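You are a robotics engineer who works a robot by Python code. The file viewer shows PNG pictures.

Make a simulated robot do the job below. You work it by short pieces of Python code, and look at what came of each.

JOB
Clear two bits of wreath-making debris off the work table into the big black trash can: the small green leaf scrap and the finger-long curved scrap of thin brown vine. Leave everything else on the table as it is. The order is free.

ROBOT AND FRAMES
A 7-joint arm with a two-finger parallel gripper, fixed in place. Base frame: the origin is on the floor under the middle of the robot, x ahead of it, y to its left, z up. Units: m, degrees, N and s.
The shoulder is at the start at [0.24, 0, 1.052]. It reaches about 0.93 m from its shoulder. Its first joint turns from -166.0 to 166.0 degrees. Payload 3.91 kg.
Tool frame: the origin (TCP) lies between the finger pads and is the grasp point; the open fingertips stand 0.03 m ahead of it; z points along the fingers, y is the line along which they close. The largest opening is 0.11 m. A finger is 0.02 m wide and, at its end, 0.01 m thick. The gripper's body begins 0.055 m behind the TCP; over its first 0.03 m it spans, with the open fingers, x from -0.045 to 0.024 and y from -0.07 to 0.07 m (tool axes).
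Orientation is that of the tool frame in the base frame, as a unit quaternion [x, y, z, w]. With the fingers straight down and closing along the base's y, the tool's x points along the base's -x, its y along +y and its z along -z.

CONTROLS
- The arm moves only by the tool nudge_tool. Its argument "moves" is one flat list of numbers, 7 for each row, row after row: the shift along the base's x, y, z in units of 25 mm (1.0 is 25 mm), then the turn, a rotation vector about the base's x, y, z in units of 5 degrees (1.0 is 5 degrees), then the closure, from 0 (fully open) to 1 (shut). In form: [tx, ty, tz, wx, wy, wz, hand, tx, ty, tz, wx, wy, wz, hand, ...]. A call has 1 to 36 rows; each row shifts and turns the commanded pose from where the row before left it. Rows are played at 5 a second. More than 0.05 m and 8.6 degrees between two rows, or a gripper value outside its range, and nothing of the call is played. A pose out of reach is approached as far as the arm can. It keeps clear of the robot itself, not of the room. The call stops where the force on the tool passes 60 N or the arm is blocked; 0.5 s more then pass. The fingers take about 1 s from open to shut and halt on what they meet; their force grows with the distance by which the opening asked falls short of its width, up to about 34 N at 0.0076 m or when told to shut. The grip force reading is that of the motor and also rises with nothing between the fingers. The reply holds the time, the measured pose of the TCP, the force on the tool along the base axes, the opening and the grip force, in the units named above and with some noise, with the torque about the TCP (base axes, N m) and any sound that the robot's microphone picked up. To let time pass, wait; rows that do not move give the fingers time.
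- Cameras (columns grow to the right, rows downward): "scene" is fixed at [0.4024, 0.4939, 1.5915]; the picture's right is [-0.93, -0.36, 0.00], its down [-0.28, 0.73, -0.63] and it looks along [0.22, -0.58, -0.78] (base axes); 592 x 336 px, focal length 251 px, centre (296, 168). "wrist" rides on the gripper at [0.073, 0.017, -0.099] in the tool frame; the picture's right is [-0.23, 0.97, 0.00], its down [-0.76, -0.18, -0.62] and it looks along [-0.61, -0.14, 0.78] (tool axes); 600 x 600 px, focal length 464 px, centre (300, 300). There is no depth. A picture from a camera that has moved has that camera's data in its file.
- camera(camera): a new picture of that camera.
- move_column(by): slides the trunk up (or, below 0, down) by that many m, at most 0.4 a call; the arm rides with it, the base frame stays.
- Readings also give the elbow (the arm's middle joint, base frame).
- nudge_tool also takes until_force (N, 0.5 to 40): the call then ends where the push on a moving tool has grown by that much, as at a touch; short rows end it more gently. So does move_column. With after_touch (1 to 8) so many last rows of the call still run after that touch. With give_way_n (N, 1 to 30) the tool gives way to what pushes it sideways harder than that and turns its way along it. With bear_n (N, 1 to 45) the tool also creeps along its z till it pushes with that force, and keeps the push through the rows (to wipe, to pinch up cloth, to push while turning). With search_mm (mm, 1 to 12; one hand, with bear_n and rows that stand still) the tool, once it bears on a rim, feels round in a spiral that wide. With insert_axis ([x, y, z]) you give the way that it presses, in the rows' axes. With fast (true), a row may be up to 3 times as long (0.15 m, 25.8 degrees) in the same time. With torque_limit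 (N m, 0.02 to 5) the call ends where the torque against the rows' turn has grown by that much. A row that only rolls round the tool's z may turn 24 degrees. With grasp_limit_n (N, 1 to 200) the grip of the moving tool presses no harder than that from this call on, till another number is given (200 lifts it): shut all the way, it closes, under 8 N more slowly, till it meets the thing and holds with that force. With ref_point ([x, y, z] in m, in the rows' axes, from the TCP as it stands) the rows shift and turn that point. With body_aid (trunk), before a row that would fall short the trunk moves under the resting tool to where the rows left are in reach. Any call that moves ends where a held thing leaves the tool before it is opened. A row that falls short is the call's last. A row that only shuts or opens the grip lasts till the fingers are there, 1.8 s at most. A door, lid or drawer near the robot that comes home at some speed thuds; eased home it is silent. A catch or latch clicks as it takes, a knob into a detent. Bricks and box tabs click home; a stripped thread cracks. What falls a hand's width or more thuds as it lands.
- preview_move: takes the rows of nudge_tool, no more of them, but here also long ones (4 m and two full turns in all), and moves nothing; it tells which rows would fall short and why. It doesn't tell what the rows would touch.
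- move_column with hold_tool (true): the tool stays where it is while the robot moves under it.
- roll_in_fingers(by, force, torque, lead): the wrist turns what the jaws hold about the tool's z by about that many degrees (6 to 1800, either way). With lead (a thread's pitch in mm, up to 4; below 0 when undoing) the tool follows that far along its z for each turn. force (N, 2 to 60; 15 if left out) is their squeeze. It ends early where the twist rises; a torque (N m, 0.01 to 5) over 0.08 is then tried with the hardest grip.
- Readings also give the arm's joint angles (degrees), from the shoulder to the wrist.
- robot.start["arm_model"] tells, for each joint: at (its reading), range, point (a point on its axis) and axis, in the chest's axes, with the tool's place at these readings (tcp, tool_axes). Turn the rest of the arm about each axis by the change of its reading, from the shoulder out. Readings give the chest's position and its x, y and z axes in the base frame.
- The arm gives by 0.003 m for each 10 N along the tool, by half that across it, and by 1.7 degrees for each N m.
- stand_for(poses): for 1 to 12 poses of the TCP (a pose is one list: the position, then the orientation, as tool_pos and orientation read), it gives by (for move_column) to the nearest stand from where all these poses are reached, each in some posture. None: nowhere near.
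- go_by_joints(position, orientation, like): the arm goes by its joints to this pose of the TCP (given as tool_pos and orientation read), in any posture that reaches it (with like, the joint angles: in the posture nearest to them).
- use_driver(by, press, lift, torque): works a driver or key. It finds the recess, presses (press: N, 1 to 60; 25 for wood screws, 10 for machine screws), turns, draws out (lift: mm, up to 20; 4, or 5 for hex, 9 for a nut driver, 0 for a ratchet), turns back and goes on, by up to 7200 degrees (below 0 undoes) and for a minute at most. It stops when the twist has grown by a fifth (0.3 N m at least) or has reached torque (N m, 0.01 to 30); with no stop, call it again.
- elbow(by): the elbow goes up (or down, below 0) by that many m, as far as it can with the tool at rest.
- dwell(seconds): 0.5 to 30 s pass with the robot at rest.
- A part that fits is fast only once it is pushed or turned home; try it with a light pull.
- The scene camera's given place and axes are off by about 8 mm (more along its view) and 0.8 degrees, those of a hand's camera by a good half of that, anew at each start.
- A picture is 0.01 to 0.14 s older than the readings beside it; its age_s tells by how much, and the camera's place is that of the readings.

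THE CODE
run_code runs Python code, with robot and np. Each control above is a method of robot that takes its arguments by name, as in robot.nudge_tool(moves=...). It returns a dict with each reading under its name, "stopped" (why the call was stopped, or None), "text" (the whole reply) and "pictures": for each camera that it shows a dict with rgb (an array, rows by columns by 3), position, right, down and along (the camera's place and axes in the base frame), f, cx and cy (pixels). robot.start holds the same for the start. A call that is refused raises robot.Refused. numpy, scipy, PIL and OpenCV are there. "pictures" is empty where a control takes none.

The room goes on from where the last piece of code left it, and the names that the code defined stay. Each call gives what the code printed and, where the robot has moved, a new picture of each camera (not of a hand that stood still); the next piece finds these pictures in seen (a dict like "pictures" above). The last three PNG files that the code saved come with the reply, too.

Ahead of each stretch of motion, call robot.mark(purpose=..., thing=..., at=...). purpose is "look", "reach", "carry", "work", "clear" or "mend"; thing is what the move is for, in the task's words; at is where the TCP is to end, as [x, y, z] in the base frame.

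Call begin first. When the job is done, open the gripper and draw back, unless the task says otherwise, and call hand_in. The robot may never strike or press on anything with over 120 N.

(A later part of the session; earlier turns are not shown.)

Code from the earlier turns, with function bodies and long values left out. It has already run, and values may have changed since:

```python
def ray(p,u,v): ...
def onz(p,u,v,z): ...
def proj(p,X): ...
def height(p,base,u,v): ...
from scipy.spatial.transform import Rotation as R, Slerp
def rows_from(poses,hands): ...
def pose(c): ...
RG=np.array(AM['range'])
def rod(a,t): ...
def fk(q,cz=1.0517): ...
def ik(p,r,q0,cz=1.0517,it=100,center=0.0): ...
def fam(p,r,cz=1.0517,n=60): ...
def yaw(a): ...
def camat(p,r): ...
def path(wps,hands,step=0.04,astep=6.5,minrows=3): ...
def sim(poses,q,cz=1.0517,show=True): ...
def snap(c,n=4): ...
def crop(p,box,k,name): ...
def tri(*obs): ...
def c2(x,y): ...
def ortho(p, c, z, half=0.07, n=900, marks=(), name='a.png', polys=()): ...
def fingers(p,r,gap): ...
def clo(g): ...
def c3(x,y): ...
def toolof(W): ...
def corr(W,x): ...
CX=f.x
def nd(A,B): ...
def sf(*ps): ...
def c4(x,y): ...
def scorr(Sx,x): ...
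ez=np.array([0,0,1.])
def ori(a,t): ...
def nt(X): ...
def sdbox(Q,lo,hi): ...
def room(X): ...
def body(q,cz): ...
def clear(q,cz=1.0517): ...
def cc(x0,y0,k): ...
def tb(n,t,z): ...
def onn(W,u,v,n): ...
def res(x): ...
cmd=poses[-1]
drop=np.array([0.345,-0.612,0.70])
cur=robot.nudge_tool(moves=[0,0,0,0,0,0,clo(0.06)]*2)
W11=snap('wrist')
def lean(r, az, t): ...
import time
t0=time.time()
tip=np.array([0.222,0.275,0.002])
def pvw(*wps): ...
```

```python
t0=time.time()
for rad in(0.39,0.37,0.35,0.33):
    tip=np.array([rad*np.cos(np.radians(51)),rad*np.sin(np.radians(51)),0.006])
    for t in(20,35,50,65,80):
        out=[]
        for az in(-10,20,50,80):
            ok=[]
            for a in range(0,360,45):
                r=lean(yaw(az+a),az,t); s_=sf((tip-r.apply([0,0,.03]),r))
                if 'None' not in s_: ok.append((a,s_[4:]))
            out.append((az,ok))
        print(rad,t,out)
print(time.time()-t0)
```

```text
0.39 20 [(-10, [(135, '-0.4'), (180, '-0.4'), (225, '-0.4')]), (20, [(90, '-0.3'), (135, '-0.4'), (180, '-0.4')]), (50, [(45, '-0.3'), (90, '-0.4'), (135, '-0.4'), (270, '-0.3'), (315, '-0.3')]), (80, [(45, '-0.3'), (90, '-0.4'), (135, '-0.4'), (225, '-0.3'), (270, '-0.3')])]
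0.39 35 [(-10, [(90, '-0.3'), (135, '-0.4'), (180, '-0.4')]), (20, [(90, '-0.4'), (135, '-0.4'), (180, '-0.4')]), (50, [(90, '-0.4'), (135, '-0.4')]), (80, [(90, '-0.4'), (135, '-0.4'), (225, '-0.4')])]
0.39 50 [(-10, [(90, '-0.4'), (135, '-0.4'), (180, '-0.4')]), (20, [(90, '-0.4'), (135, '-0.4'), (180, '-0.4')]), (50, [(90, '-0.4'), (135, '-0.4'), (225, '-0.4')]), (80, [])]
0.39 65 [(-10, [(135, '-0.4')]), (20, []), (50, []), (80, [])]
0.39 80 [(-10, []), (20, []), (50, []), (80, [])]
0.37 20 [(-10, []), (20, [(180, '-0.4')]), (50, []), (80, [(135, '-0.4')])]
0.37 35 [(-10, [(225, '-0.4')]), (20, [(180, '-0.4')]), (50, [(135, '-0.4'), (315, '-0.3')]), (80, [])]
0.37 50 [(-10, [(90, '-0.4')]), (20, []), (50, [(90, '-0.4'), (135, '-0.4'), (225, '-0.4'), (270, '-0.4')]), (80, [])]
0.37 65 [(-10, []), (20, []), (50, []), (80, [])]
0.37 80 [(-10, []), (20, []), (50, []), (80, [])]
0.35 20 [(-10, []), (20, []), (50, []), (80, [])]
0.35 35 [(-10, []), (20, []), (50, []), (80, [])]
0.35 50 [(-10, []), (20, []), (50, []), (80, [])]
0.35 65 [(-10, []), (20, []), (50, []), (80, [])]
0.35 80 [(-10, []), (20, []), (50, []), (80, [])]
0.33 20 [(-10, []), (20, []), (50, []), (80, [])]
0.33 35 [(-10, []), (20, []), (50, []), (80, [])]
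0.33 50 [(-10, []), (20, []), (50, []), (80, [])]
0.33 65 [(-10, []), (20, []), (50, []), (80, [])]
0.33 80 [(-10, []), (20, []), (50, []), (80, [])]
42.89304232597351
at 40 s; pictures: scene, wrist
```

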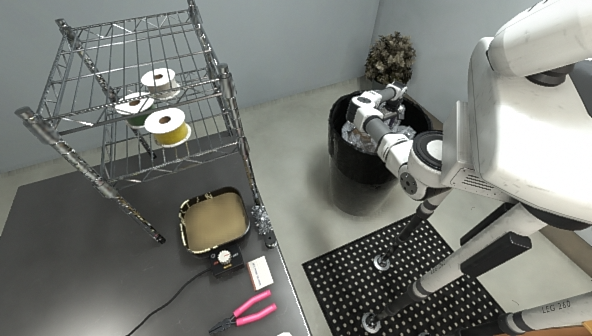

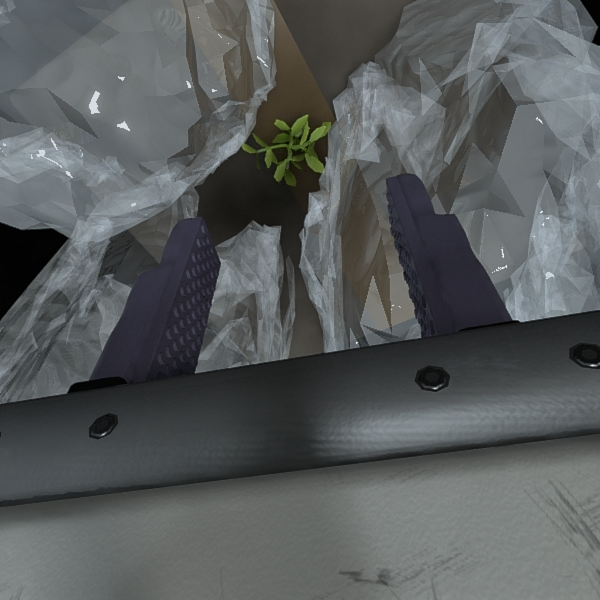

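```python
HO=clo(0.06)
wps=[cmd,(np.array([0.36,-0.59,0.78]),yaw(-34)),(np.array([0.42,-0.44,0.89]),yaw(-5)),(np.array([0.47,-0.24,0.92]),yaw(32)),(np.array([0.47,-0.05,0.89]),yaw(70)),(np.array([0.42,0.09,0.79]),yaw(110)),(np.array([0.37,0.18,0.67]),yaw(145)),(np.array([0.36,0.24,0.57]),yaw(172))]
poses,h=path(wps,[HO]*8,step=0.043,astep=7.8)
qs=sim(poses,cur['joint angles'],show=False)
for (p,r),q in zip(poses[1:],qs):
    q2=q.copy();q2[1]-=25;q2,_=ik(p,r,q2)
    print(p.round(3),q.round(0),fk(q)[0][3].round(2),clear(q),q2[1].round(0),min(clear(q2).values()))
rows=rows_from(poses,h);print(len(rows)/7)
print(robot.preview_move(moves=rows)['text'],proj(camat(*wps[-1]),[0.22,0.27,0]))
```

```text
[ 0.347 -0.609  0.714] [ 45.  83. 102.  69.  92.  77. 105.] [ 0.47 -0.28  1.  ] {'table': 0.371, 'cab': 0.485, 'post': 0.359, 'shelf': 0.361, 'can': 0.049} 79.0 0.049
[ 0.352 -0.603  0.741] [ 44.  86. 101.  72.  91.  79. 102.] [ 0.48 -0.27  1.02] {'table': 0.371, 'cab': 0.485, 'post': 0.353, 'shelf': 0.355, 'can': 0.076} 81.0 0.076
[ 0.36 -0.59  0.78] [40. 89. 99. 77. 89. 81. 97.] [ 0.49 -0.26  1.04] {'table': 0.36, 'cab': 0.484, 'post': 0.343, 'shelf': 0.342, 'can': 0.115} 84.0 0.115
[ 0.37  -0.568  0.813] [36. 92. 97. 83. 87. 83. 89.] [ 0.51 -0.24  1.06] {'table': 0.342, 'cab': 0.48, 'post': 0.326, 'shelf': 0.312, 'can': 0.148} 86.0 0.148
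[ 0.383 -0.539  0.84 ] [30. 94. 95. 90. 86. 85. 81.] [ 0.53 -0.21  1.08] {'table': 0.32, 'cab': 0.473, 'post': 0.303, 'shelf': 0.277, 'can': 0.175} 88.0 0.175
[ 0.397 -0.505  0.862] [24. 97. 94. 97. 84. 86. 74.] [ 0.55 -0.18  1.09] {'table': 0.297, 'cab': 0.462, 'post': 0.273, 'shelf': 0.239, 'can': 0.197} 90.0 0.197
[ 0.411 -0.466  0.88 ] [ 18.  98.  92. 104.  82.  86.  68.] [ 0.57 -0.14  1.1 ] {'table': 0.274, 'cab': 0.446, 'post': 0.236, 'shelf': 0.201, 'can': 0.215} 91.0 0.205
[ 0.425 -0.426  0.894] [ 11. 100.  90. 111.  81.  87.  61.] [ 0.58 -0.1   1.11] {'table': 0.254, 'cab': 0.426, 'post': 0.193, 'shelf': 0.163, 'can': 0.229} 92.0 0.167
[ 0.437 -0.386  0.905] [  4. 101.  88. 117.  79.  87.  55.] [ 0.59 -0.06  1.12] {'table': 0.238, 'cab': 0.403, 'post': 0.151, 'shelf': 0.129, 'can': 0.24} 92.0 0.132
[ 0.448 -0.346  0.913] [ -3. 102.  86. 122.  78.  87.  49.] [ 0.59 -0.01  1.13] {'table': 0.225, 'cab': 0.376, 'post': 0.11, 'shelf': 0.096, 'can': 0.248} 93.0 0.098
[ 0.458 -0.306  0.917] [-11. 103.  84. 127.  76.  87.  43.] [0.59 0.03 1.14] {'table': 0.215, 'cab': 0.348, 'post': 0.073, 'shelf': 0.067, 'can': 0.252} 93.0 0.068
[ 0.466 -0.265  0.92 ] [-18. 103.  83. 132.  75.  86.  38.] [0.58 0.08 1.14] {'table': 0.207, 'cab': 0.319, 'post': 0.045, 'shelf': 0.041, 'can': 0.255} 93.0 0.041
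[ 0.472 -0.225  0.92 ] [-26. 103.  81. 137.  75.  86.  34.] [0.57 0.12 1.14] {'table': 0.2, 'cab': 0.295, 'post': 0.03, 'shelf': 0.025, 'can': 0.255} 93.0 0.021
[ 0.475 -0.184  0.918] [-35. 103.  80. 141.  74.  86.  31.] [0.55 0.17 1.14] {'table': 0.195, 'cab': 0.275, 'post': 0.045, 'shelf': 0.04, 'can': 0.253} 92.0 0.03
[ 0.477 -0.145  0.913] [-43. 102.  80. 145.  74.  86.  28.] [0.52 0.21 1.14] {'table': 0.189, 'cab': 0.263, 'post': 0.083, 'shelf': 0.079, 'can': 0.248} 92.0 0.067
[ 0.476 -0.107  0.907] [-52. 105.  81. 147.  74.  83.  27.] [0.48 0.25 1.15] {'table': 0.203, 'cab': 0.275, 'post': 0.117, 'shelf': 0.112, 'can': 0.242} 96.0 0.102
[ 0.473 -0.071  0.897] [-60. 117.  85. 147.  69.  71.  31.] [0.43 0.26 1.22] {'table': 0.212, 'cab': 0.348, 'post': 0.145, 'shelf': 0.14, 'can': 0.261} 119.0 0.143
[ 0.468 -0.037  0.885] [-67. 124.  90. 147.  67.  63.  33.] [0.39 0.26 1.25] {'table': 0.176, 'cab': 0.346, 'post': 0.155, 'shelf': 0.15, 'can': 0.25} 124.0 0.15
[ 0.461 -0.007  0.87 ] [-72. 124.  95. 147.  69.  61.  33.] [0.37 0.27 1.25] {'table': 0.143, 'cab': 0.305, 'post': 0.146, 'shelf': 0.143, 'can': 0.282} 124.0 0.143
[0.452 0.021 0.852] [-76. 124. 100. 147.  72.  59.  31.] [0.35 0.29 1.25] {'table': 0.115, 'cab': 0.265, 'post': 0.12, 'shelf': 0.134, 'can': 0.311} 124.0 0.115
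[0.442 0.047 0.832] [-80. 124. 107. 147.  76.  55.  29.] [0.33 0.29 1.24] {'table': 0.096, 'cab': 0.227, 'post': 0.108, 'shelf': 0.131, 'can': 0.328} 124.0 0.096
[0.43  0.071 0.81 ] [-83. 124. 114. 147.  81.  51.  25.] [0.31 0.3  1.24] {'table': 0.082, 'cab': 0.2, 'post': 0.119, 'shelf': 0.142, 'can': 0.328} 124.0 0.082
[0.418 0.093 0.787] [-85. 124. 122. 147.  88.  46.  20.] [0.3  0.31 1.24] {'table': 0.079, 'cab': 0.187, 'post': 0.13, 'shelf': 0.166, 'can': 0.328} 124.0 0.079
[0.406 0.114 0.762] [-85. 124. 131. 147.  96.  40.  12.] [0.29 0.31 1.23] {'table': 0.083, 'cab': 0.191, 'post': 0.15, 'shelf': 0.196, 'can': 0.328} 124.0 0.083
[0.393 0.134 0.736] [-92. 118. 134. 147. 107.  43.   4.] [0.25 0.33 1.2 ] {'table': 0.095, 'cab': 0.201, 'post': 0.176, 'shelf': 0.234, 'can': 0.328} 109.0 0.095
[0.382 0.154 0.71 ] [-101.  110.  135.  147.  116.   49.   -1.] [0.2  0.35 1.15] {'table': 0.114, 'cab': 0.216, 'post': 0.203, 'shelf': 0.269, 'can': 0.328} 101.0 0.114
[0.373 0.172 0.683] [-105.  107.  138.  147.  125.   51.   -8.] [0.17 0.35 1.13] {'table': 0.127, 'cab': 0.224, 'post': 0.226, 'shelf': 0.299, 'can': 0.328} 102.0 0.127
[0.367 0.19  0.655] [-108.  103.  141.  143.  127.   50.  -12.] [0.15 0.35 1.11] {'table': 0.123, 'cab': 0.216, 'post': 0.235, 'shelf': 0.323, 'can': 0.328} 98.0 0.124
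[0.363 0.207 0.627] [-109.   99.  143.  138.  128.   50.  -15.] [0.14 0.35 1.08] {'table': 0.115, 'cab': 0.207, 'post': 0.245, 'shelf': 0.346, 'can': 0.328} 95.0 0.115
[0.361 0.223 0.598] [-111.   95.  144.  132.  129.   49.  -18.] [0.13 0.34 1.05] {'table': 0.105, 'cab': 0.198, 'post': 0.256, 'shelf': 0.37, 'can': 0.328} 91.0 0.105
[0.36  0.234 0.579] [-112.   92.  144.  129.  129.   49.  -20.] [0.13 0.34 1.04] {'table': 0.101, 'cab': 0.193, 'post': 0.265, 'shelf': 0.38, 'can': 0.328} 88.0 0.102
[0.36 0.24 0.57] [-112.   91.  144.  127.  129.   49.  -21.] [0.12 0.34 1.03] {'table': 0.1, 'cab': 0.19, 'post': 0.27, 'shelf': 0.38, 'can': 0.328} 87.0 0.101
32.0
would fall short: row 16, 17, 18, 19, 20, 21, 22, 23, 24, 25, 26, 27, 28, 29, 30, 31 (row 16: joint 4 at its end (1 is at the shoulder); short by 0.016 m and 3.0 degrees; another posture of the arm reaches the last pose; with body_aid the robot looks for a place from which the rows are in reach) [317.2714 124.7036]
at 40 s; pictures: scene, wrist
```

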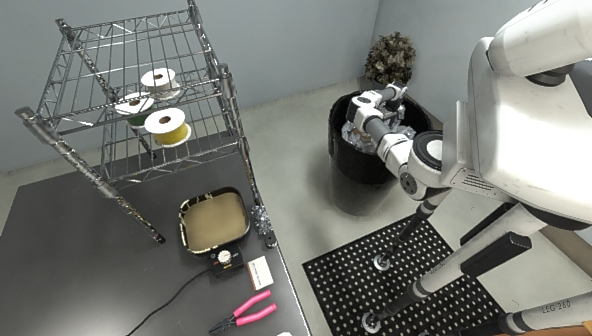

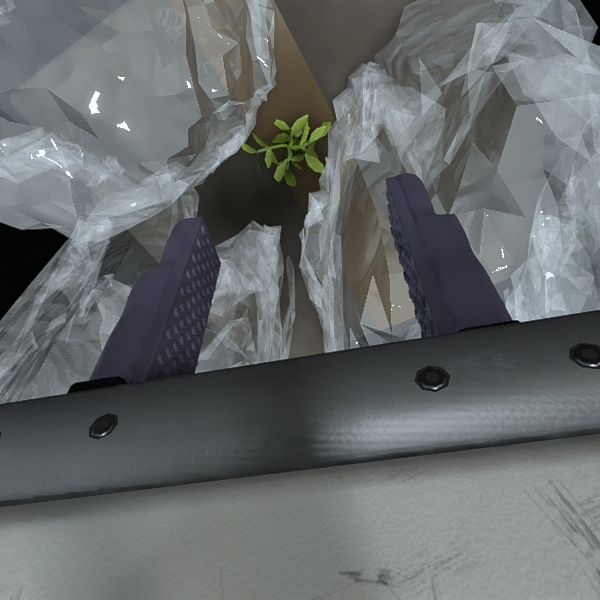

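```python
def sph(az,el,d,cz=1.051):
    a,e=np.radians([az,el]); return np.array([0.24+d*np.cos(e)*np.cos(a),d*np.cos(e)*np.sin(a),cz+d*np.sin(e)-0.205])
wps=[cmd,(np.array([0.36,-0.59,0.78]),yaw(-34)),(np.array([0.42,-0.44,0.92]),yaw(-5)),(sph(-45,19,0.37),yaw(28)),(sph(-20,3,0.32),yaw(60)),(sph(5,-24,0.32),yaw(98)),(sph(35,-42,0.34),yaw(136)),(sph(62,-48,0.39),yaw(170))]
poses,h=path(wps,[HO]*8,step=0.043,astep=7.8)
qs=sim(poses,cur['joint angles'],show=False)
for (p,r),q in zip(poses[1:],qs):
    q2=q.copy();q2[1]-=25;q2,_=ik(p,r,q2)
    print(p.round(3),q.round(0),fk(q)[0][3].round(2),clear(q),q2[1].round(0),min(clear(q2).values()))
rows=rows_from(poses,h);print(len(rows)/7,np.linalg.norm(np.reshape(rows,(-1,7))[:,:3],axis=1).max())
print(robot.preview_move(moves=rows)['text'],proj(camat(*wps[-1]),[0.22,0.27,0]))
```

```text
[ 0.347 -0.609  0.714] [ 45.  83. 102.  69.  92.  77. 105.] [ 0.47 -0.28  1.  ] {'table': 0.371, 'cab': 0.485, 'post': 0.358, 'shelf': 0.361, 'can': 0.049} 79.0 0.049
[ 0.352 -0.603  0.741] [ 43.  86. 101.  72.  91.  79. 102.] [ 0.48 -0.27  1.02] {'table': 0.371, 'cab': 0.485, 'post': 0.353, 'shelf': 0.355, 'can': 0.076} 81.0 0.076
[ 0.36  -0.59   0.779] [40. 89. 99. 77. 89. 81. 97.] [ 0.49 -0.26  1.04] {'table': 0.36, 'cab': 0.484, 'post': 0.343, 'shelf': 0.342, 'can': 0.114} 84.0 0.114
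[ 0.369 -0.571  0.814] [36. 92. 97. 83. 87. 83. 90.] [ 0.51 -0.24  1.06] {'table': 0.345, 'cab': 0.481, 'post': 0.328, 'shelf': 0.315, 'can': 0.149} 86.0 0.149
[ 0.38  -0.546  0.844] [31. 95. 95. 89. 85. 85. 83.] [ 0.53 -0.22  1.08] {'table': 0.327, 'cab': 0.476, 'post': 0.309, 'shelf': 0.284, 'can': 0.179} 88.0 0.179
[ 0.392 -0.516  0.871] [26. 97. 93. 95. 83. 87. 76.] [ 0.55 -0.19  1.09] {'table': 0.308, 'cab': 0.468, 'post': 0.283, 'shelf': 0.25, 'can': 0.206} 90.0 0.206
[ 0.405 -0.482  0.895] [ 20.  99.  91. 101.  81.  88.  70.] [ 0.56 -0.16  1.11] {'table': 0.29, 'cab': 0.456, 'post': 0.251, 'shelf': 0.216, 'can': 0.23} 92.0 0.219
[ 0.418 -0.445  0.917] [ 14. 101.  88. 107.  79.  89.  65.] [ 0.57 -0.12  1.12] {'table': 0.273, 'cab': 0.441, 'post': 0.213, 'shelf': 0.181, 'can': 0.252} 93.0 0.184
[ 0.431 -0.407  0.937] [  7. 103.  85. 112.  76.  90.  59.] [ 0.58 -0.08  1.14] {'table': 0.26, 'cab': 0.422, 'post': 0.172, 'shelf': 0.147, 'can': 0.272} 95.0 0.149
[ 0.444 -0.368  0.954] [  0. 105.  82. 117.  73.  90.  54.] [ 0.59 -0.04  1.15] {'table': 0.249, 'cab': 0.4, 'post': 0.131, 'shelf': 0.115, 'can': 0.289} 96.0 0.115
[ 0.458 -0.329  0.965] [ -7. 105.  79. 122.  71.  91.  50.] [0.59 0.01 1.15] {'table': 0.239, 'cab': 0.375, 'post': 0.092, 'shelf': 0.084, 'can': 0.3} 96.0 0.084
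[ 0.471 -0.29   0.971] [-15. 106.  77. 126.  70.  91.  46.] [0.58 0.05 1.16] {'table': 0.229, 'cab': 0.348, 'post': 0.061, 'shelf': 0.057, 'can': 0.306} 96.0 0.056
[ 0.485 -0.253  0.968] [-22. 105.  76. 129.  69.  91.  44.] [0.57 0.1  1.15] {'table': 0.218, 'cab': 0.32, 'post': 0.038, 'shelf': 0.034, 'can': 0.303} 96.0 0.031
[ 0.499 -0.218  0.955] [-29. 104.  77. 132.  71.  90.  41.] [0.56 0.14 1.15] {'table': 0.206, 'cab': 0.294, 'post': 0.033, 'shelf': 0.028, 'can': 0.29} 94.0 0.019
[ 0.513 -0.185  0.934] [-36. 102.  79. 135.  73.  89.  38.] [0.55 0.18 1.14] {'table': 0.191, 'cab': 0.27, 'post': 0.048, 'shelf': 0.043, 'can': 0.269} 92.0 0.033
[ 0.526 -0.153  0.908] [-42. 101.  83. 137.  77.  87.  35.] [0.53 0.21 1.12] {'table': 0.176, 'cab': 0.251, 'post': 0.072, 'shelf': 0.067, 'can': 0.243} 90.0 0.062
[ 0.536 -0.123  0.878] [-47.  99.  87. 138.  82.  85.  32.] [0.51 0.24 1.11] {'table': 0.161, 'cab': 0.236, 'post': 0.084, 'shelf': 0.08, 'can': 0.231} 88.0 0.079
[ 0.544 -0.094  0.846] [-52.  97.  93. 139.  87.  83.  29.] [0.49 0.26 1.09] {'table': 0.146, 'cab': 0.222, 'post': 0.093, 'shelf': 0.092, 'can': 0.209} 86.0 0.081
[ 0.547 -0.066  0.815] [-57.  95.  98. 139.  93.  81.  26.] [0.47 0.28 1.08] {'table': 0.132, 'cab': 0.211, 'post': 0.1, 'shelf': 0.105, 'can': 0.235} 84.0 0.069
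[ 0.547 -0.039  0.785] [-61.  93. 103. 139.  98.  79.  22.] [0.44 0.3  1.06] {'table': 0.119, 'cab': 0.202, 'post': 0.105, 'shelf': 0.122, 'can': 0.26} 82.0 0.061
[ 0.544 -0.013  0.756] [-66.  92. 108. 139. 103.  77.  18.] [0.42 0.31 1.05] {'table': 0.108, 'cab': 0.195, 'post': 0.109, 'shelf': 0.141, 'can': 0.28} 81.0 0.057
[0.536 0.013 0.728] [-70.  90. 113. 139. 108.  75.  15.] [0.39 0.33 1.04] {'table': 0.094, 'cab': 0.192, 'post': 0.112, 'shelf': 0.162, 'can': 0.302} 80.0 0.058
[0.525 0.038 0.704] [-75.  89. 118. 139. 113.  73.  11.] [0.36 0.34 1.03] {'table': 0.09, 'cab': 0.194, 'post': 0.115, 'shelf': 0.186, 'can': 0.324} 79.0 0.066
[0.511 0.063 0.681] [-80.  87. 122. 138. 117.  71.   8.] [0.33 0.35 1.02] {'table': 0.088, 'cab': 0.2, 'post': 0.116, 'shelf': 0.21, 'can': 0.328} 79.0 0.08
[0.494 0.088 0.661] [-86.  86. 126. 138. 120.  70.   4.] [0.3  0.36 1.01] {'table': 0.089, 'cab': 0.191, 'post': 0.12, 'shelf': 0.235, 'can': 0.328} 79.0 0.097
[0.476 0.111 0.643] [-91.  86. 129. 137. 124.  68.   1.] [0.26 0.36 1.  ] {'table': 0.094, 'cab': 0.187, 'post': 0.133, 'shelf': 0.259, 'can': 0.328} 79.0 0.098
[0.457 0.134 0.627] [-96.  85. 132. 136. 126.  66.  -1.] [0.23 0.36 1.  ] {'table': 0.096, 'cab': 0.191, 'post': 0.151, 'shelf': 0.283, 'can': 0.328} 79.0 0.096
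[0.438 0.155 0.611] [-102.   85.  135.  134.  128.   64.   -4.] [0.19 0.35 0.99] {'table': 0.096, 'cab': 0.189, 'post': 0.173, 'shelf': 0.306, 'can': 0.328} 79.0 0.096
[0.419 0.175 0.597] [-106.   84.  137.  133.  130.   62.   -6.] [0.16 0.35 0.99] {'table': 0.097, 'cab': 0.188, 'post': 0.196, 'shelf': 0.329, 'can': 0.328} 79.0 0.097
[0.4   0.194 0.583] [-111.   84.  139.  131.  131.   60.   -9.] [0.14 0.34 0.99] {'table': 0.1, 'cab': 0.189, 'post': 0.22, 'shelf': 0.353, 'can': 0.328} 79.0 0.1
[0.381 0.212 0.569] [-115.   83.  140.  128.  132.   58.  -11.] [0.11 0.33 0.98] {'table': 0.104, 'cab': 0.191, 'post': 0.245, 'shelf': 0.377, 'can': 0.328} 79.0 0.104
[0.369 0.224 0.561] [-118.   83.  141.  127.  132.   57.  -13.] [0.1  0.32 0.98] {'table': 0.107, 'cab': 0.193, 'post': 0.262, 'shelf': 0.38, 'can': 0.328} 78.0 0.108
[0.363 0.23  0.556] [-119.   83.  141.  126.  132.   57.  -13.] [0.09 0.32 0.98] {'table': 0.109, 'cab': 0.194, 'post': 0.27, 'shelf': 0.38, 'can': 0.328} 78.0 0.109
33.0 1.8047839562959962
every row is in reach [315.3831 131.7325]
at 40 s; pictures: scene, wrist
```

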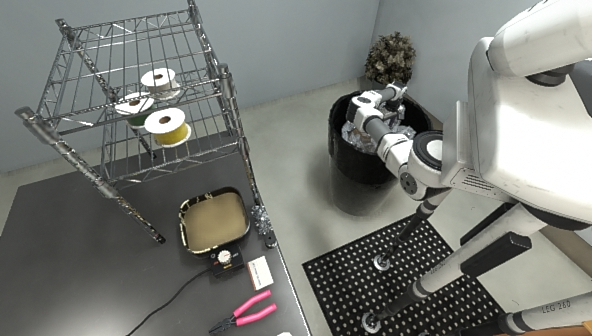

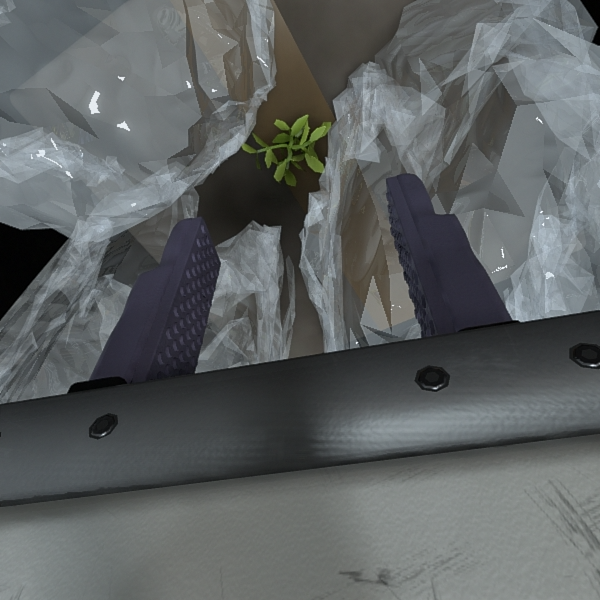

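```python
robot.mark(purpose='mend',thing='scrap of thin brown vine',at=[float(x) for x in wps[-1][0]])
allp=poses
for a,b in((0,10),(10,18),(18,33)):
    seg=allp[a:b+1]
    qs=sim(seg,cur['joint angles'],cz=cur['chest position'][2],show=False)
    m=min(min(clear(q,cur['chest position'][2]).values()) for q in qs); print('min clearance',m)
    if m<0.02: break
    cur=robot.nudge_tool(moves=rows_from(seg,[HO]*40)); cmd=seg[-1]
    print(cur['tool_pos'],cur['joint angles'],cur['elbow'],cur['stopped'])
    if cur['stopped']: break
print(cur['text'])
W12=snap('wrist',6); crop(W12,(220,40,420,220),6,'a.png')
```

```text
min clearance 0.049
[0.4454, -0.3697, 0.9511] [0.1, 103.9, 81.9, 117.3, 74.0, 90.3, 54.4] [0.5865, -0.0367, 1.1438] None
min clearance 0.028
[0.5427, -0.0957, 0.8473] [-52.4, 96.0, 92.0, 139.2, 87.6, 83.8, 29.8] [0.4877, 0.2662, 1.0869] None
min clearance 0.088
[0.3609, 0.2311, 0.5558] [-115.5, 85.4, 143.0, 125.8, 131.3, 53.2, -16.6] [0.1063, 0.3333, 0.9951] None
clock: 47.7
tool_pos: [0.3609, 0.2311, 0.5558]
orientation: [0.996, -0.088, 0.0, 0.001]
ft_force: [-0.7, -0.1, -0.2]
ft_torque: [0.04, -0.01, 0.01]
finger_gap: 0.0595
grip_force: 0.1
joint angles: [-115.5, 85.4, 143.0, 125.8, 131.3, 53.2, -16.6]
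elbow: [0.1063, 0.3333, 0.9951]
joints allow a turn about the tool's z of: [190.0, 0.0]
trunk travel left (down, up): [-0.566, 0.116]
chest position: [0.1403, -0.0003, 1.0532]
chest axes: [[1.0, 0.0, 0.0], [0.0, 1.0, 0.0], [0.0, 0.0, 1.0]]
at 48 s; pictures: scene, wrist, a.png
```

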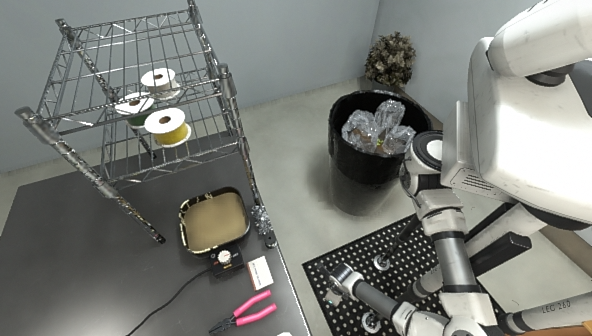

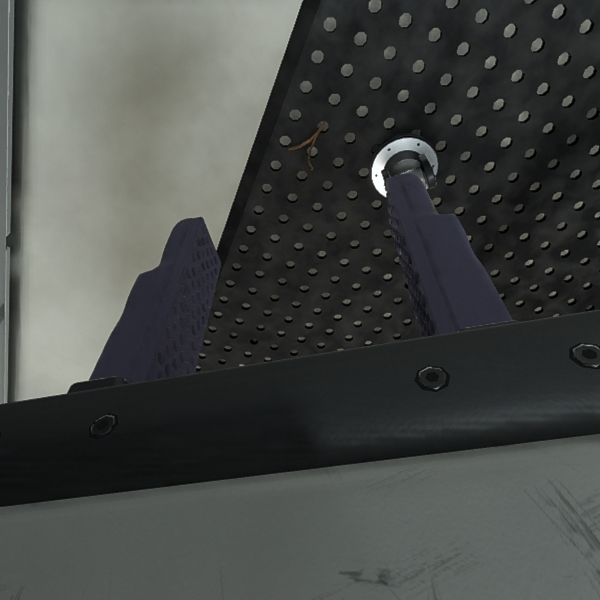

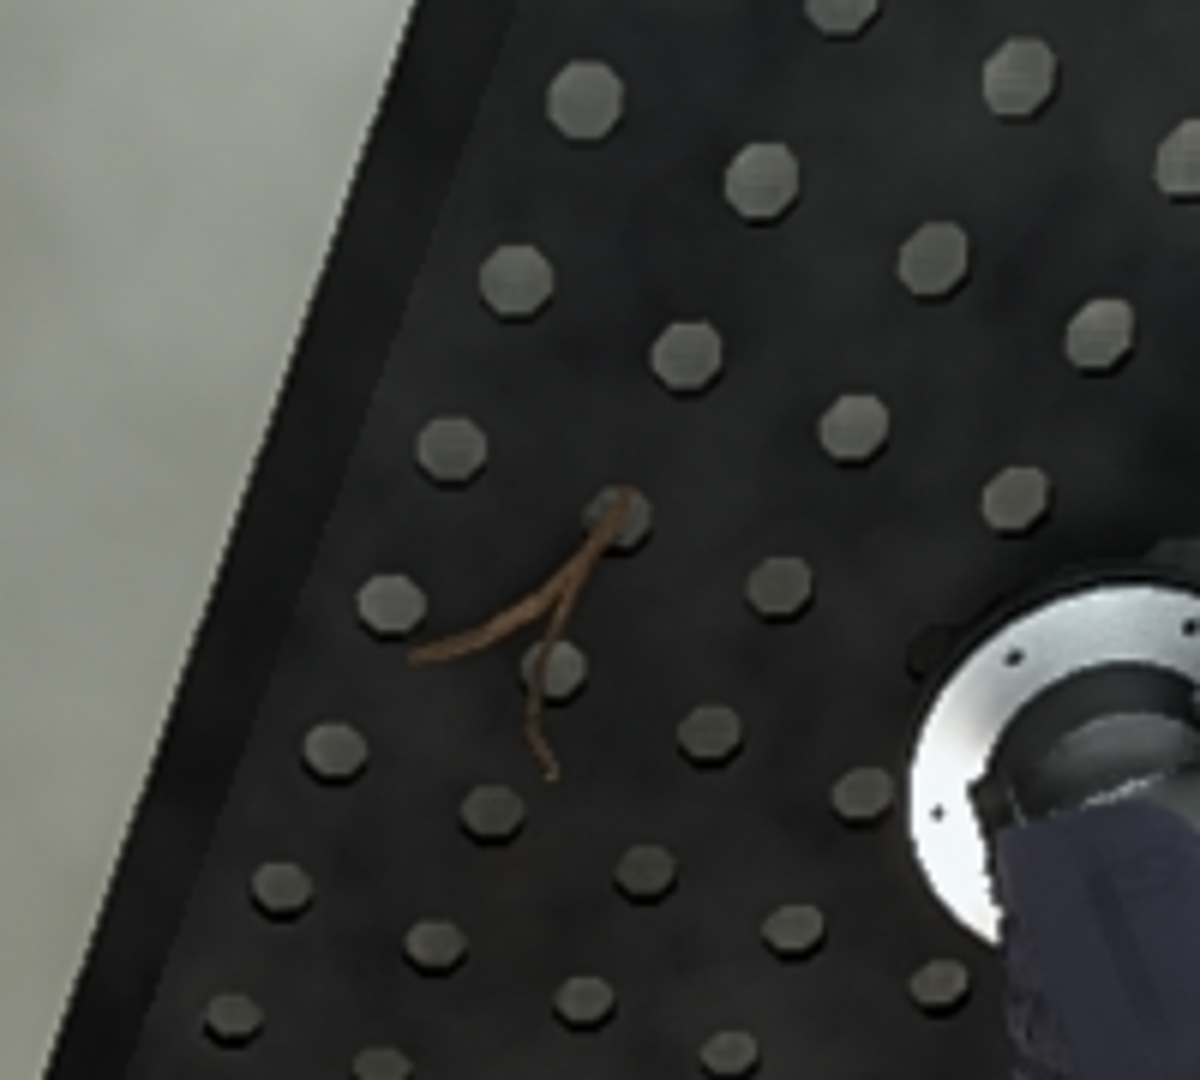

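```python
c12=cc(220,40,6);W12c=corr(W12,CX)
V12={'stem':(628,490),'fork':(570,580),'bend':(408,659),'b2':(480,638),'b1':(540,603),'a1':(540,660),'a2':(532,730),'aend':(553,778)}
V12={k:c12(*v) for k,v in V12.items()}
F={}
for k,v in V12.items():
    F[k]=onz(W12c,*v,0.005);print(k,F[k],round(np.hypot(*F[k][:2]),4),round(np.degrees(np.arctan2(F[k][1],F[k][0])),1))
print('foot',onz(W12c,405,169,0.015))
ortho(W12c,[0.2,0.27],0.005,half=0.1)
```

```text
stem [0.2318 0.2505 0.005 ] 0.3413 47.2
fork [0.2179 0.2705 0.005 ] 0.3473 51.1
bend [0.2156 0.3132 0.005 ] 0.3802 55.4
b2 [0.2135 0.2953 0.005 ] 0.3645 54.1
b1 [0.2157 0.279  0.005 ] 0.3527 52.3
a1 [0.203  0.2842 0.005 ] 0.3493 54.5
a2 [0.1879 0.2926 0.005 ] 0.3477 57.3
aend [0.1746 0.2925 0.005 ] 0.3407 59.2
foot [0.1258 0.1667 0.015 ]
at 48 s; pictures: a.png
```

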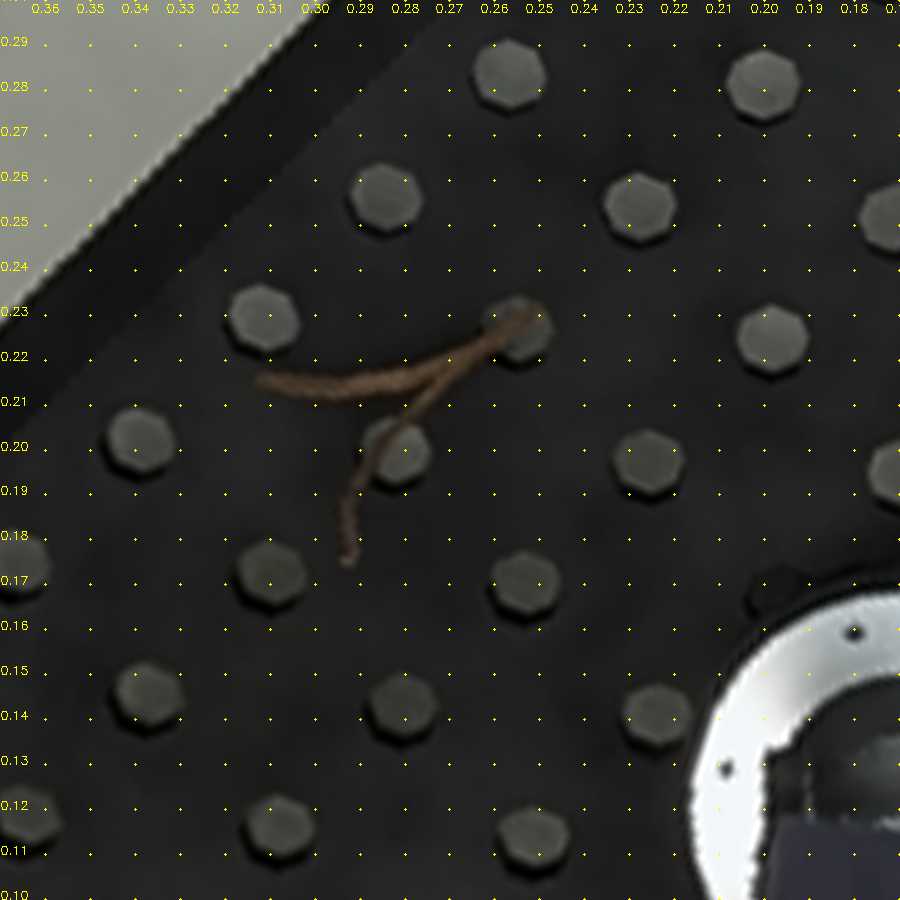

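```python
gp=np.array([0.2148,0.306,0.003])
def gpose(az,a,t,gp=gp):
    r=lean(yaw(az+a),az,t); sx=1 if a==180 else -1
    return gp-r.apply([0.01*sx,0,0.03]),r
for a in(0,180):
    for az in(75,83):
        for t in(25,35,40,45,50,55):
            p,r=gpose(az,a,t)
            print(a,az,t,[sf((p+d*np.array([.57,.82,0]),r))[4:] for d in(0,0.01,0.02,0.03,0.05)])
def marg(q): return np.minimum(q-RG[:,0],RG[:,1]-q).min()
for a in(0,180):
  p,r=gpose(83,a,42)
  for cz in(0.49,0.55,0.6,0.65,0.7):
    L=[]
    for j1 in(-150,-135,-120,-105):
        q,e=ik(p,r,[j1,70,135,80,145,60,0 if a==0 else -100],cz)
        if e<1e-3: L.append(q)
    for q in L[::2]: print(a,cz,q.round(0),fk(q,cz)[0][3].round(2),min(clear(q,cz).values()))
```

```text
0 75 25 ['None', 'None', 'None', 'None', 'None']
0 75 35 ['None', 'None', 'None', 'None', 'None']
0 75 40 ['None', 'None', 'None', 'None', 'None']
0 75 45 ['None', 'None', 'None', 'None', 'None']
0 75 50 ['None', 'None', 'None', 'None', 'None']
0 75 55 ['None', 'None', 'None', 'None', 'None']
0 83 25 ['None', 'None', 'None', 'None', 'None']
0 83 35 ['None', 'None', 'None', 'None', 'None']
0 83 40 ['None', 'None', 'None', 'None', 'None']
0 83 45 ['None', 'None', 'None', 'None', 'None']
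0 83 50 ['None', 'None', 'None', 'None', 'None']
0 83 55 ['None', 'None', 'None', 'None', 'None']
180 75 25 ['None', 'None', 'None', 'None', 'None']
180 75 35 ['None', 'None', 'None', 'None', 'None']
180 75 40 ['None', 'None', 'None', 'None', 'None']
180 75 45 ['None', 'None', 'None', 'None', 'None']
180 75 50 ['None', 'None', 'None', 'None', 'None']
180 75 55 ['None', 'None', 'None', 'None', 'None']
180 83 25 ['None', 'None', 'None', 'None', 'None']
180 83 35 ['None', 'None', 'None', 'None', 'None']
180 83 40 ['None', 'None', 'None', 'None', 'None']
180 83 45 ['None', 'None', 'None', 'None', 'None']
180 83 50 ['None', 'None', 'None', 'None', 'None']
180 83 55 ['None', 'None', 'None', 'None', 'None']
0 0.49 [-131.   85.  133.   93.   68.   79.  144.] [0.03 0.29 0.43] 0.147
0 0.49 [-127.   88.  138.   93.   62.   74.  146.] [0.04 0.3  0.45] 0.147
0 0.55 [-128.   78.  136.   84.   70.   77.  147.] [0.05 0.29 0.45] 0.147
0 0.55 [-124.   81.  140.   84.   64.   72.  149.] [0.06 0.3  0.46] 0.147
0 0.6 [-125.   71.  137.   74.   71.   75.  151.] [0.07 0.29 0.46] 0.147
0 0.6 [-122.   74.  141.   74.   66.   72.  152.] [0.08 0.3  0.47] 0.147
0 0.65 [-122.   64.  137.   63.   72.   75.  156.] [0.1  0.28 0.47] 0.147
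0 0.65 [-119.   66.  141.   63.   67.   72.  157.] [0.11 0.29 0.48] 0.147
0 0.7 [-116.   56.  135.   48.   72.   75.  163.] [0.14 0.27 0.48] 0.147
0 0.7 [-115.   57.  138.   48.   67.   73.  163.] [0.14 0.27 0.48] 0.147
180 0.49 [-136.   78.  125.   93.   77.   87.  -39.] [0.01 0.26 0.39] 0.147
180 0.49 [-132.   82.  131.   93.   71.   82.  -37.] [0.02 0.28 0.42] 0.147
180 0.55 [-133.   71.  128.   84.   80.   85.  -35.] [0.03 0.26 0.41] 0.147
180 0.55 [-130.   76.  133.   84.   73.   79.  -34.] [0.04 0.28 0.44] 0.147
180 0.6 [-131.   66.  129.   75.   82.   83.  -31.] [0.05 0.26 0.43] 0.147
180 0.6 [-127.   70.  134.   74.   75.   78.  -30.] [0.06 0.28 0.45] 0.147
180 0.65 [-127.   59.  129.   63.   83.   81.  -26.] [0.08 0.26 0.45] 0.147
180 0.65 [-123.   63.  134.   63.   76.   77.  -25.] [0.09 0.27 0.46] 0.147
180 0.7 [-120.   52.  126.   48.   83.   80.  -19.] [0.13 0.25 0.46] 0.147
180 0.7 [-118.   55.  132.   48.   76.   76.  -18.] [0.13 0.26 0.47] 0.147
at 48 s; pictures: scene, wrist
```

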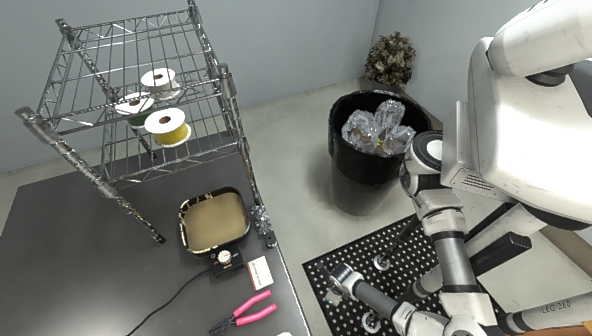

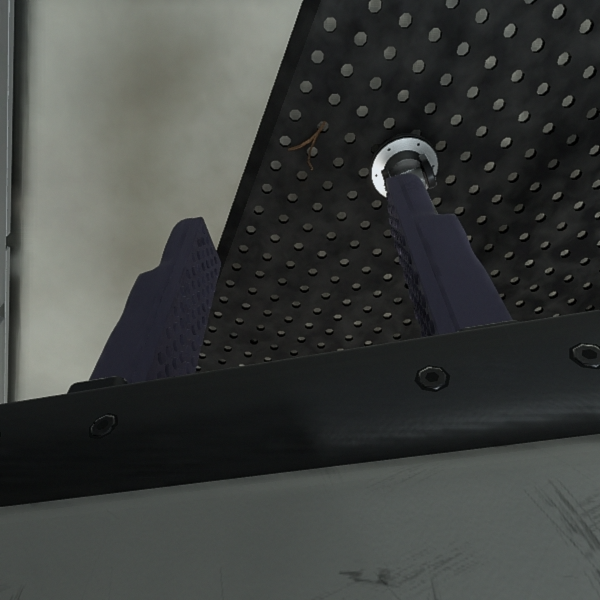

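```python
def pvw(*wps,g=0.016): 
    return robot.preview_move(moves=rows_from([cmd]+[(np.array(p),r) for p,r in wps],[clo(g)]*len(wps)))['text']
u=np.array([np.cos(np.radians(35)),np.sin(np.radians(35)),0])
for z in(0.22,0.28,0.32,0.36,0.40,0.45,0.5,0.55):
    print(z,pvw((u*0.43+ez*z,yaw(170)),*[(u*r+ez*z,yaw(170)) for r in(0.41,0.39,0.37,0.35,0.33,0.3,0.27,0.24)])[:170])
for cz in(0.49,0.55,0.6,0.65,0.7):
    p,r=gpose(83,180,38)
    q,e=ik(p,r,[-100,90,147,80,60,60,-30],cz); print(cz,q.round(0),e,fk(q,cz)[0][[3,5]].round(3))
```

```text
0.22 would fall short: row 1, 2, 3, 4, 5, 6, 7, 8, 9 (row 1: the arm would meet the robot's body; short by 0.25 m and 0.0 degrees; no clear posture reaches the last pose from 
0.28 would fall short: row 1, 2, 3, 4, 5, 6, 7, 8, 9 (row 1: the arm would meet the robot's body; short by 0.192 m and 0.0 degrees; no clear posture reaches the last pose from
0.32 would fall short: row 1, 2, 3, 4, 5, 6, 7, 8, 9 (row 1: the arm would meet the robot's body; short by 0.153 m and 0.0 degrees; no clear posture reaches the last pose from
0.36 would fall short: row 1, 2, 3, 4, 5, 6, 7, 8, 9 (row 1: the arm would meet the robot's body; short by 0.114 m and 0.0 degrees; no clear posture reaches the last pose from
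0.4 would fall short: row 1, 2, 3, 4, 5, 6, 7, 8, 9 (row 1: the arm would meet the robot's body; short by 0.077 m and 0.0 degrees; no clear posture reaches the last pose from
0.45 would fall short: row 1, 2, 3, 4, 5, 6, 7, 8, 9 (row 1: the arm would meet the robot's body; short by 0.032 m and 0.0 degrees; no clear posture reaches the last pose from
0.5 would fall short: row 2, 3, 4, 5, 6, 7, 8, 9 (row 2: the arm would meet the robot's body; short by 0.018 m and 0.0 degrees; no clear posture reaches the last pose from he
0.55 would fall short: row 2, 3, 4, 5, 6, 7, 8, 9 (row 2: the arm would meet the robot's body; short by 0.005 m and 0.0 degrees; another posture of the arm reaches the last po
0.49 [-120.   96.  147.   97.   54.   62.  -31.] 1.6650126077420193e-05 [[0.074 0.321 0.497]
 [0.231 0.442 0.194]]
0.55 [-120.   86.  147.   88.   59.   62.  -30.] 1.1965379518623344e-05 [[0.077 0.319 0.497]
 [0.231 0.442 0.194]]
0.6 [-119.   79.  147.   79.   62.   63.  -28.] 1.9180129453616022e-05 [[0.087 0.312 0.5  ]
 [0.231 0.442 0.194]]
0.65 [-118.   71.  147.   69.   63.   63.  -25.] 4.8722635193767815e-05 [[0.105 0.302 0.503]
 [0.231 0.442 0.194]]
0.7 [-114.   62.  146.   55.   62.   64.  -19.] 8.407400597481888e-06 [[0.133 0.285 0.505]
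 [0.231 0.442 0.194]]
at 48 s; pictures: scene, wrist
```

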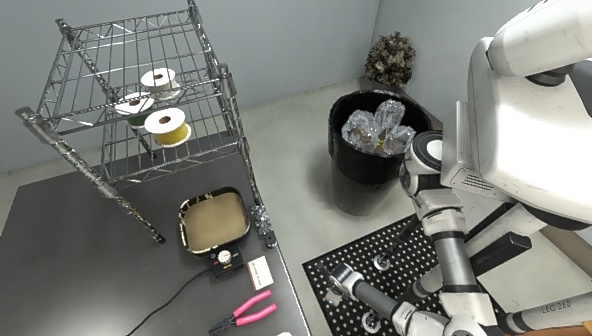

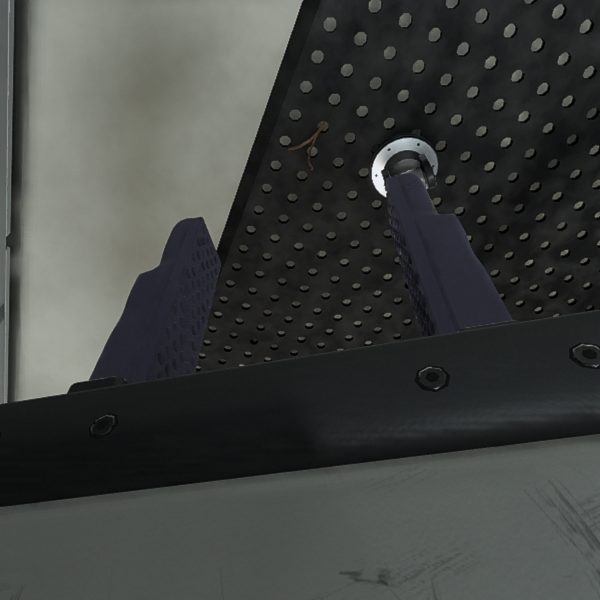

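```python
t0=time.time()
u=np.array([np.cos(np.radians(55)),np.sin(np.radians(55)),0])
for r_ in(0.26,0.32,0.37):
    for z in(0.2,0.3,0.4,0.5,0.6,0.7,0.75):
        o=[sf((u*r_+ez*z,lean(yaw(55+a),55,t)))[4:] for a in(90,135,180,270) for t in(0,40)]
        print(r_,z,o)
print(time.time()-t0)
for tgt in((0.361,0.231,0.3),(0.38,0.25,0.3),(0.36,0.33,0.3),(0.33,0.4,0.3),(0.25,0.42,0.3),(0.23,0.44,0.4)):
    print(tgt,pvw(((tgt[0],tgt[1],0.556),yaw(170)),(tgt,yaw(170)))[:200])
```

```text
0.26 0.2 ['None', 'None', 'None', 'None', 'None', 'None', 'None', 'None']
0.26 0.3 ['None', 'None', 'None', 'None', 'None', 'None', 'None', 'None']
0.26 0.4 ['None', 'None', 'None', 'None', 'None', 'None', 'None', 'None']
0.26 0.5 ['None', 'None', 'None', 'None', 'None', 'None', 'None', 'None']
0.26 0.6 ['None', 'None', 'None', '0.0', 'None', 'None', 'None', 'None']
0.26 0.7 ['None', 'None', 'None', '0.0', 'None', 'None', 'None', 'None']
0.26 0.75 ['None', 'None', 'None', '0.0', 'None', 'None', 'None', 'None']
0.32 0.2 ['None', 'None', 'None', 'None', 'None', 'None', 'None', 'None']
0.32 0.3 ['None', 'None', 'None', 'None', 'None', 'None', 'None', 'None']
0.32 0.4 ['None', 'None', 'None', 'None', 'None', 'None', 'None', 'None']
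0.32 0.5 ['None', 'None', 'None', 'None', 'None', 'None', 'None', 'None']
0.32 0.6 ['0.0', '0.0', '0.0', '0.0', '-0.3', '-0.1', '-0.3', '-0.1']
0.32 0.7 ['0.0', '0.0', '0.0', '0.0', '-0.2', '0.0', '-0.2', '0.0']
0.32 0.75 ['0.0', '0.0', '0.0', '0.0', '-0.2', '0.0', '-0.2', '0.0']
0.37 0.2 ['None', 'None', 'None', 'None', 'None', 'None', 'None', 'None']
0.37 0.3 ['None', 'None', 'None', 'None', 'None', 'None', 'None', 'None']
0.37 0.4 ['None', 'None', 'None', 'None', 'None', '-0.3', 'None', 'None']
0.37 0.5 ['None', 'None', 'None', 'None', '-0.4', '-0.2', 'None', 'None']
0.37 0.6 ['0.0', '0.0', '0.0', '0.0', '-0.3', '-0.1', '-0.3', '-0.1']
0.37 0.7 ['0.0', '0.0', '0.0', '0.0', '-0.2', '0.0', '-0.2', '0.0']
0.37 0.75 ['0.0', '0.0', '0.0', '0.0', '-0.2', '0.0', '-0.2', '0.0']
12.499080419540405
(0.361, 0.231, 0.3) would fall short: row 2 (row 2: the arm would meet the robot's body; short by 0.177 m and 0.0 degrees; another posture of the arm reaches the last pose; with body_aid the robot looks for a place from 
(0.38, 0.25, 0.3) every row is in reach
(0.36, 0.33, 0.3) every row is in reach
(0.33, 0.4, 0.3) every row is in reach
(0.25, 0.42, 0.3) would fall short: row 1, 2 (row 1: the arm would meet the robot's body; short by 0.136 m and 0.0 degrees; another posture of the arm reaches the last pose; with body_aid the robot looks for a place fr
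(0.23, 0.44, 0.4) would fall short: row 1, 2 (row 1: the arm would meet the robot's body; short by 0.172 m and 0.0 degrees; another posture of the arm reaches the last pose; with body_aid the robot looks for a place fr
at 48 s; pictures: scene, wrist
```

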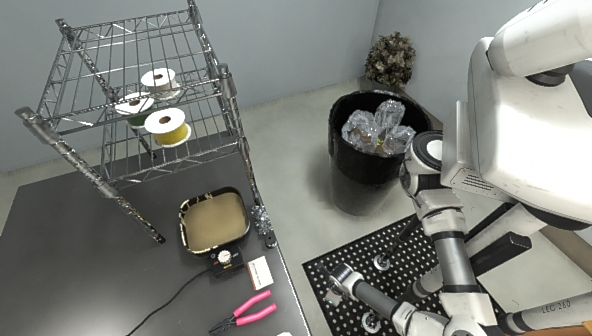

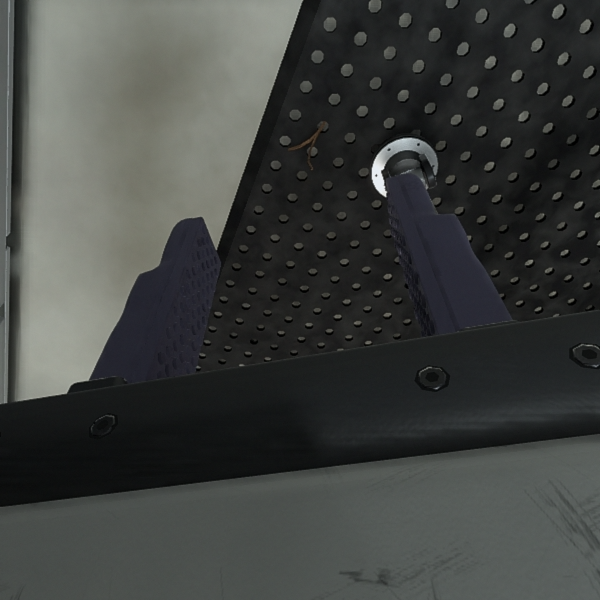

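```python
RC,HC=0.34,0.53
def sdcyl(X,r=None,h=None):
    r=RC if r is None else r; h=HC if h is None else h
    d=np.stack([np.linalg.norm(X[:,:2],axis=1)-r,X[:,2]-h],-1); return np.linalg.norm(np.maximum(d,0),axis=1)+np.minimum(d.max(1),0)
def selfd(q,cz):
    pts,T,_=fk(q,cz); t=np.linspace(0,1,25)[:,None]
    return [round(float(sdcyl(a+(b-a)*t).min()),3) for a,b in((pts[1],pts[3]),(pts[3],pts[5]))]
print([ (x,sf(((x,0,0.03),yaw(0)),)[4:],sf(((x,0,0.03),yaw(90)),)[4:]) for x in(0.6,0.7,0.75,0.8,0.84,0.87,0.9)])
for az in(50,65,83):
  for t in(25,35,45):
    out=[]
    for a in range(0,360,20):
        r=lean(yaw(az+a),az,t); p=gp+np.array([.57,.82,0])*0.04-r.apply([0,0,0.03])+ez*0.005
        s_=sf((p,r))[4:]
        if s_!='None': out.append((a,s_))
    print(az,t,out)
p,r=gpose(83,180,38)
for cz in(0.6,0.65,0.7,0.74):
    for q0 in([-65,62,-147,65,-60,60,170],[-45,50,-120,65,-90,80,170],[-65,62,-147,65,120,-60,0],[-45,50,-120,65,90,-80,0],[110,-62,20,65,120,-60,0]):
        q,e=ik(p,r,q0,cz); print(cz,q.round(0),round(e,4),fk(q,cz)[0][3].round(2),selfd(q,cz),min(clear(q,cz).values()))
```

```text
[(0.6, '-0.4', '-0.4'), (0.7, '-0.4', '-0.4'), (0.75, '-0.4', '-0.4'), (0.8, 'None', 'None'), (0.84, 'None', 'None'), (0.87, 'None', 'None'), (0.9, 'None', 'None')]
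50 25 [(60, '-0.3'), (80, '-0.4'), (100, '-0.4'), (120, '-0.4'), (140, '-0.4'), (160, '-0.4'), (300, '-0.3')]
50 35 [(100, '-0.4'), (120, '-0.4'), (140, '-0.4'), (160, '-0.4')]
50 45 [(100, '-0.4'), (120, '-0.4'), (140, '-0.4'), (160, '-0.4'), (300, '-0.4')]
65 25 [(60, '-0.3'), (80, '-0.3'), (100, '-0.4'), (120, '-0.4'), (140, '-0.4'), (300, '-0.3'), (320, '-0.3')]
65 35 [(80, '-0.4'), (100, '-0.4'), (120, '-0.4')]
65 45 [(100, '-0.4')]
83 25 [(80, '-0.4'), (100, '-0.4'), (120, '-0.4')]
83 35 [(100, '-0.4'), (120, '-0.4'), (140, '-0.4'), (280, '-0.4')]
83 45 []
0.6 [ -51.   69. -132.   79.  -73.   70.   44.] 0.0002 [0.42 0.27 0.45] [0.007, 0.145] 0.125
0.6 [ -42.   58. -119.   79.  -90.   84.   46.] 0.0001 [0.44 0.22 0.39] [-0.008, 0.131] 0.151
0.6 [ -51.   69. -132.   79.  106.  -71. -136.] 0.0 [0.43 0.27 0.45] [0.006, 0.145] 0.126
0.6 [ -42.   58. -119.   79.   90.  -84. -134.] 0.0 [0.44 0.22 0.39] [-0.008, 0.131] 0.151
0.6 [ 133.  -64.   53.   79.   99.  -76. -135.] 0.0 [0.43 0.25 0.43] [-0.002, 0.14] 0.133
0.65 [ -55.   63. -133.   69.  -73.   69.   39.] 0.0 [0.4  0.27 0.46] [0.026, 0.133] 0.148
0.65 [ -46.   53. -120.   69.  -91.   81.   40.] 0.0 [0.41 0.22 0.42] [0.006, 0.118] 0.157
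0.65 [ -54.   63. -132.   69.  106.  -69. -141.] 0.0002 [0.4  0.27 0.46] [0.025, 0.132] 0.149
0.65 [ -46.   53. -120.   69.   89.  -81. -140.] 0.0001 [0.41 0.22 0.42] [0.006, 0.118] 0.157
0.65 [ 126.  -62.   48.   69.  105.  -70. -141.] 0.0 [0.4  0.26 0.46] [0.024, 0.132] 0.149
0.7 [ -60.   56. -132.   55.  -72.   69.   32.] 0.0001 [0.36 0.26 0.48] [0.033, 0.105] 0.157
0.7 [ -53.   48. -118.   55.  -91.   78.   34.] 0.0 [0.37 0.22 0.45] [0.016, 0.093] 0.157
0.7 [ -59.   55. -131.   55.  107.  -69. -148.] 0.0 [0.36 0.26 0.48] [0.033, 0.105] 0.157
0.7 [ -53.   48. -118.   55.   89.  -78. -146.] 0.0 [0.37 0.22 0.45] [0.016, 0.093] 0.157
0.7 [ 119.  -57.   46.   55.  112.  -67. -149.] 0.0 [0.36 0.27 0.48] [0.036, 0.106] 0.157
0.74 [ -66.   49. -128.   39.  -70.   69.   24.] 0.0 [0.32 0.25 0.49] [0.021, 0.062] 0.157
0.74 [ -62.   43. -113.   39.  -89.   76.   25.] 0.0 [0.32 0.22 0.47] [0.008, 0.053] 0.157
0.74 [ -66.   49. -128.   39.  109.  -69. -156.] 0.0 [0.32 0.25 0.49] [0.021, 0.062] 0.157
0.74 [ -62.   43. -113.   39.   91.  -76. -154.] 0.0002 [0.32 0.22 0.47] [0.009, 0.054] 0.157
0.74 [ 113.  -50.   49.   39.  113.  -68. -156.] 0.0 [0.32 0.25 0.49] [0.023, 0.063] 0.157
at 48 s; pictures: scene, wrist
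```

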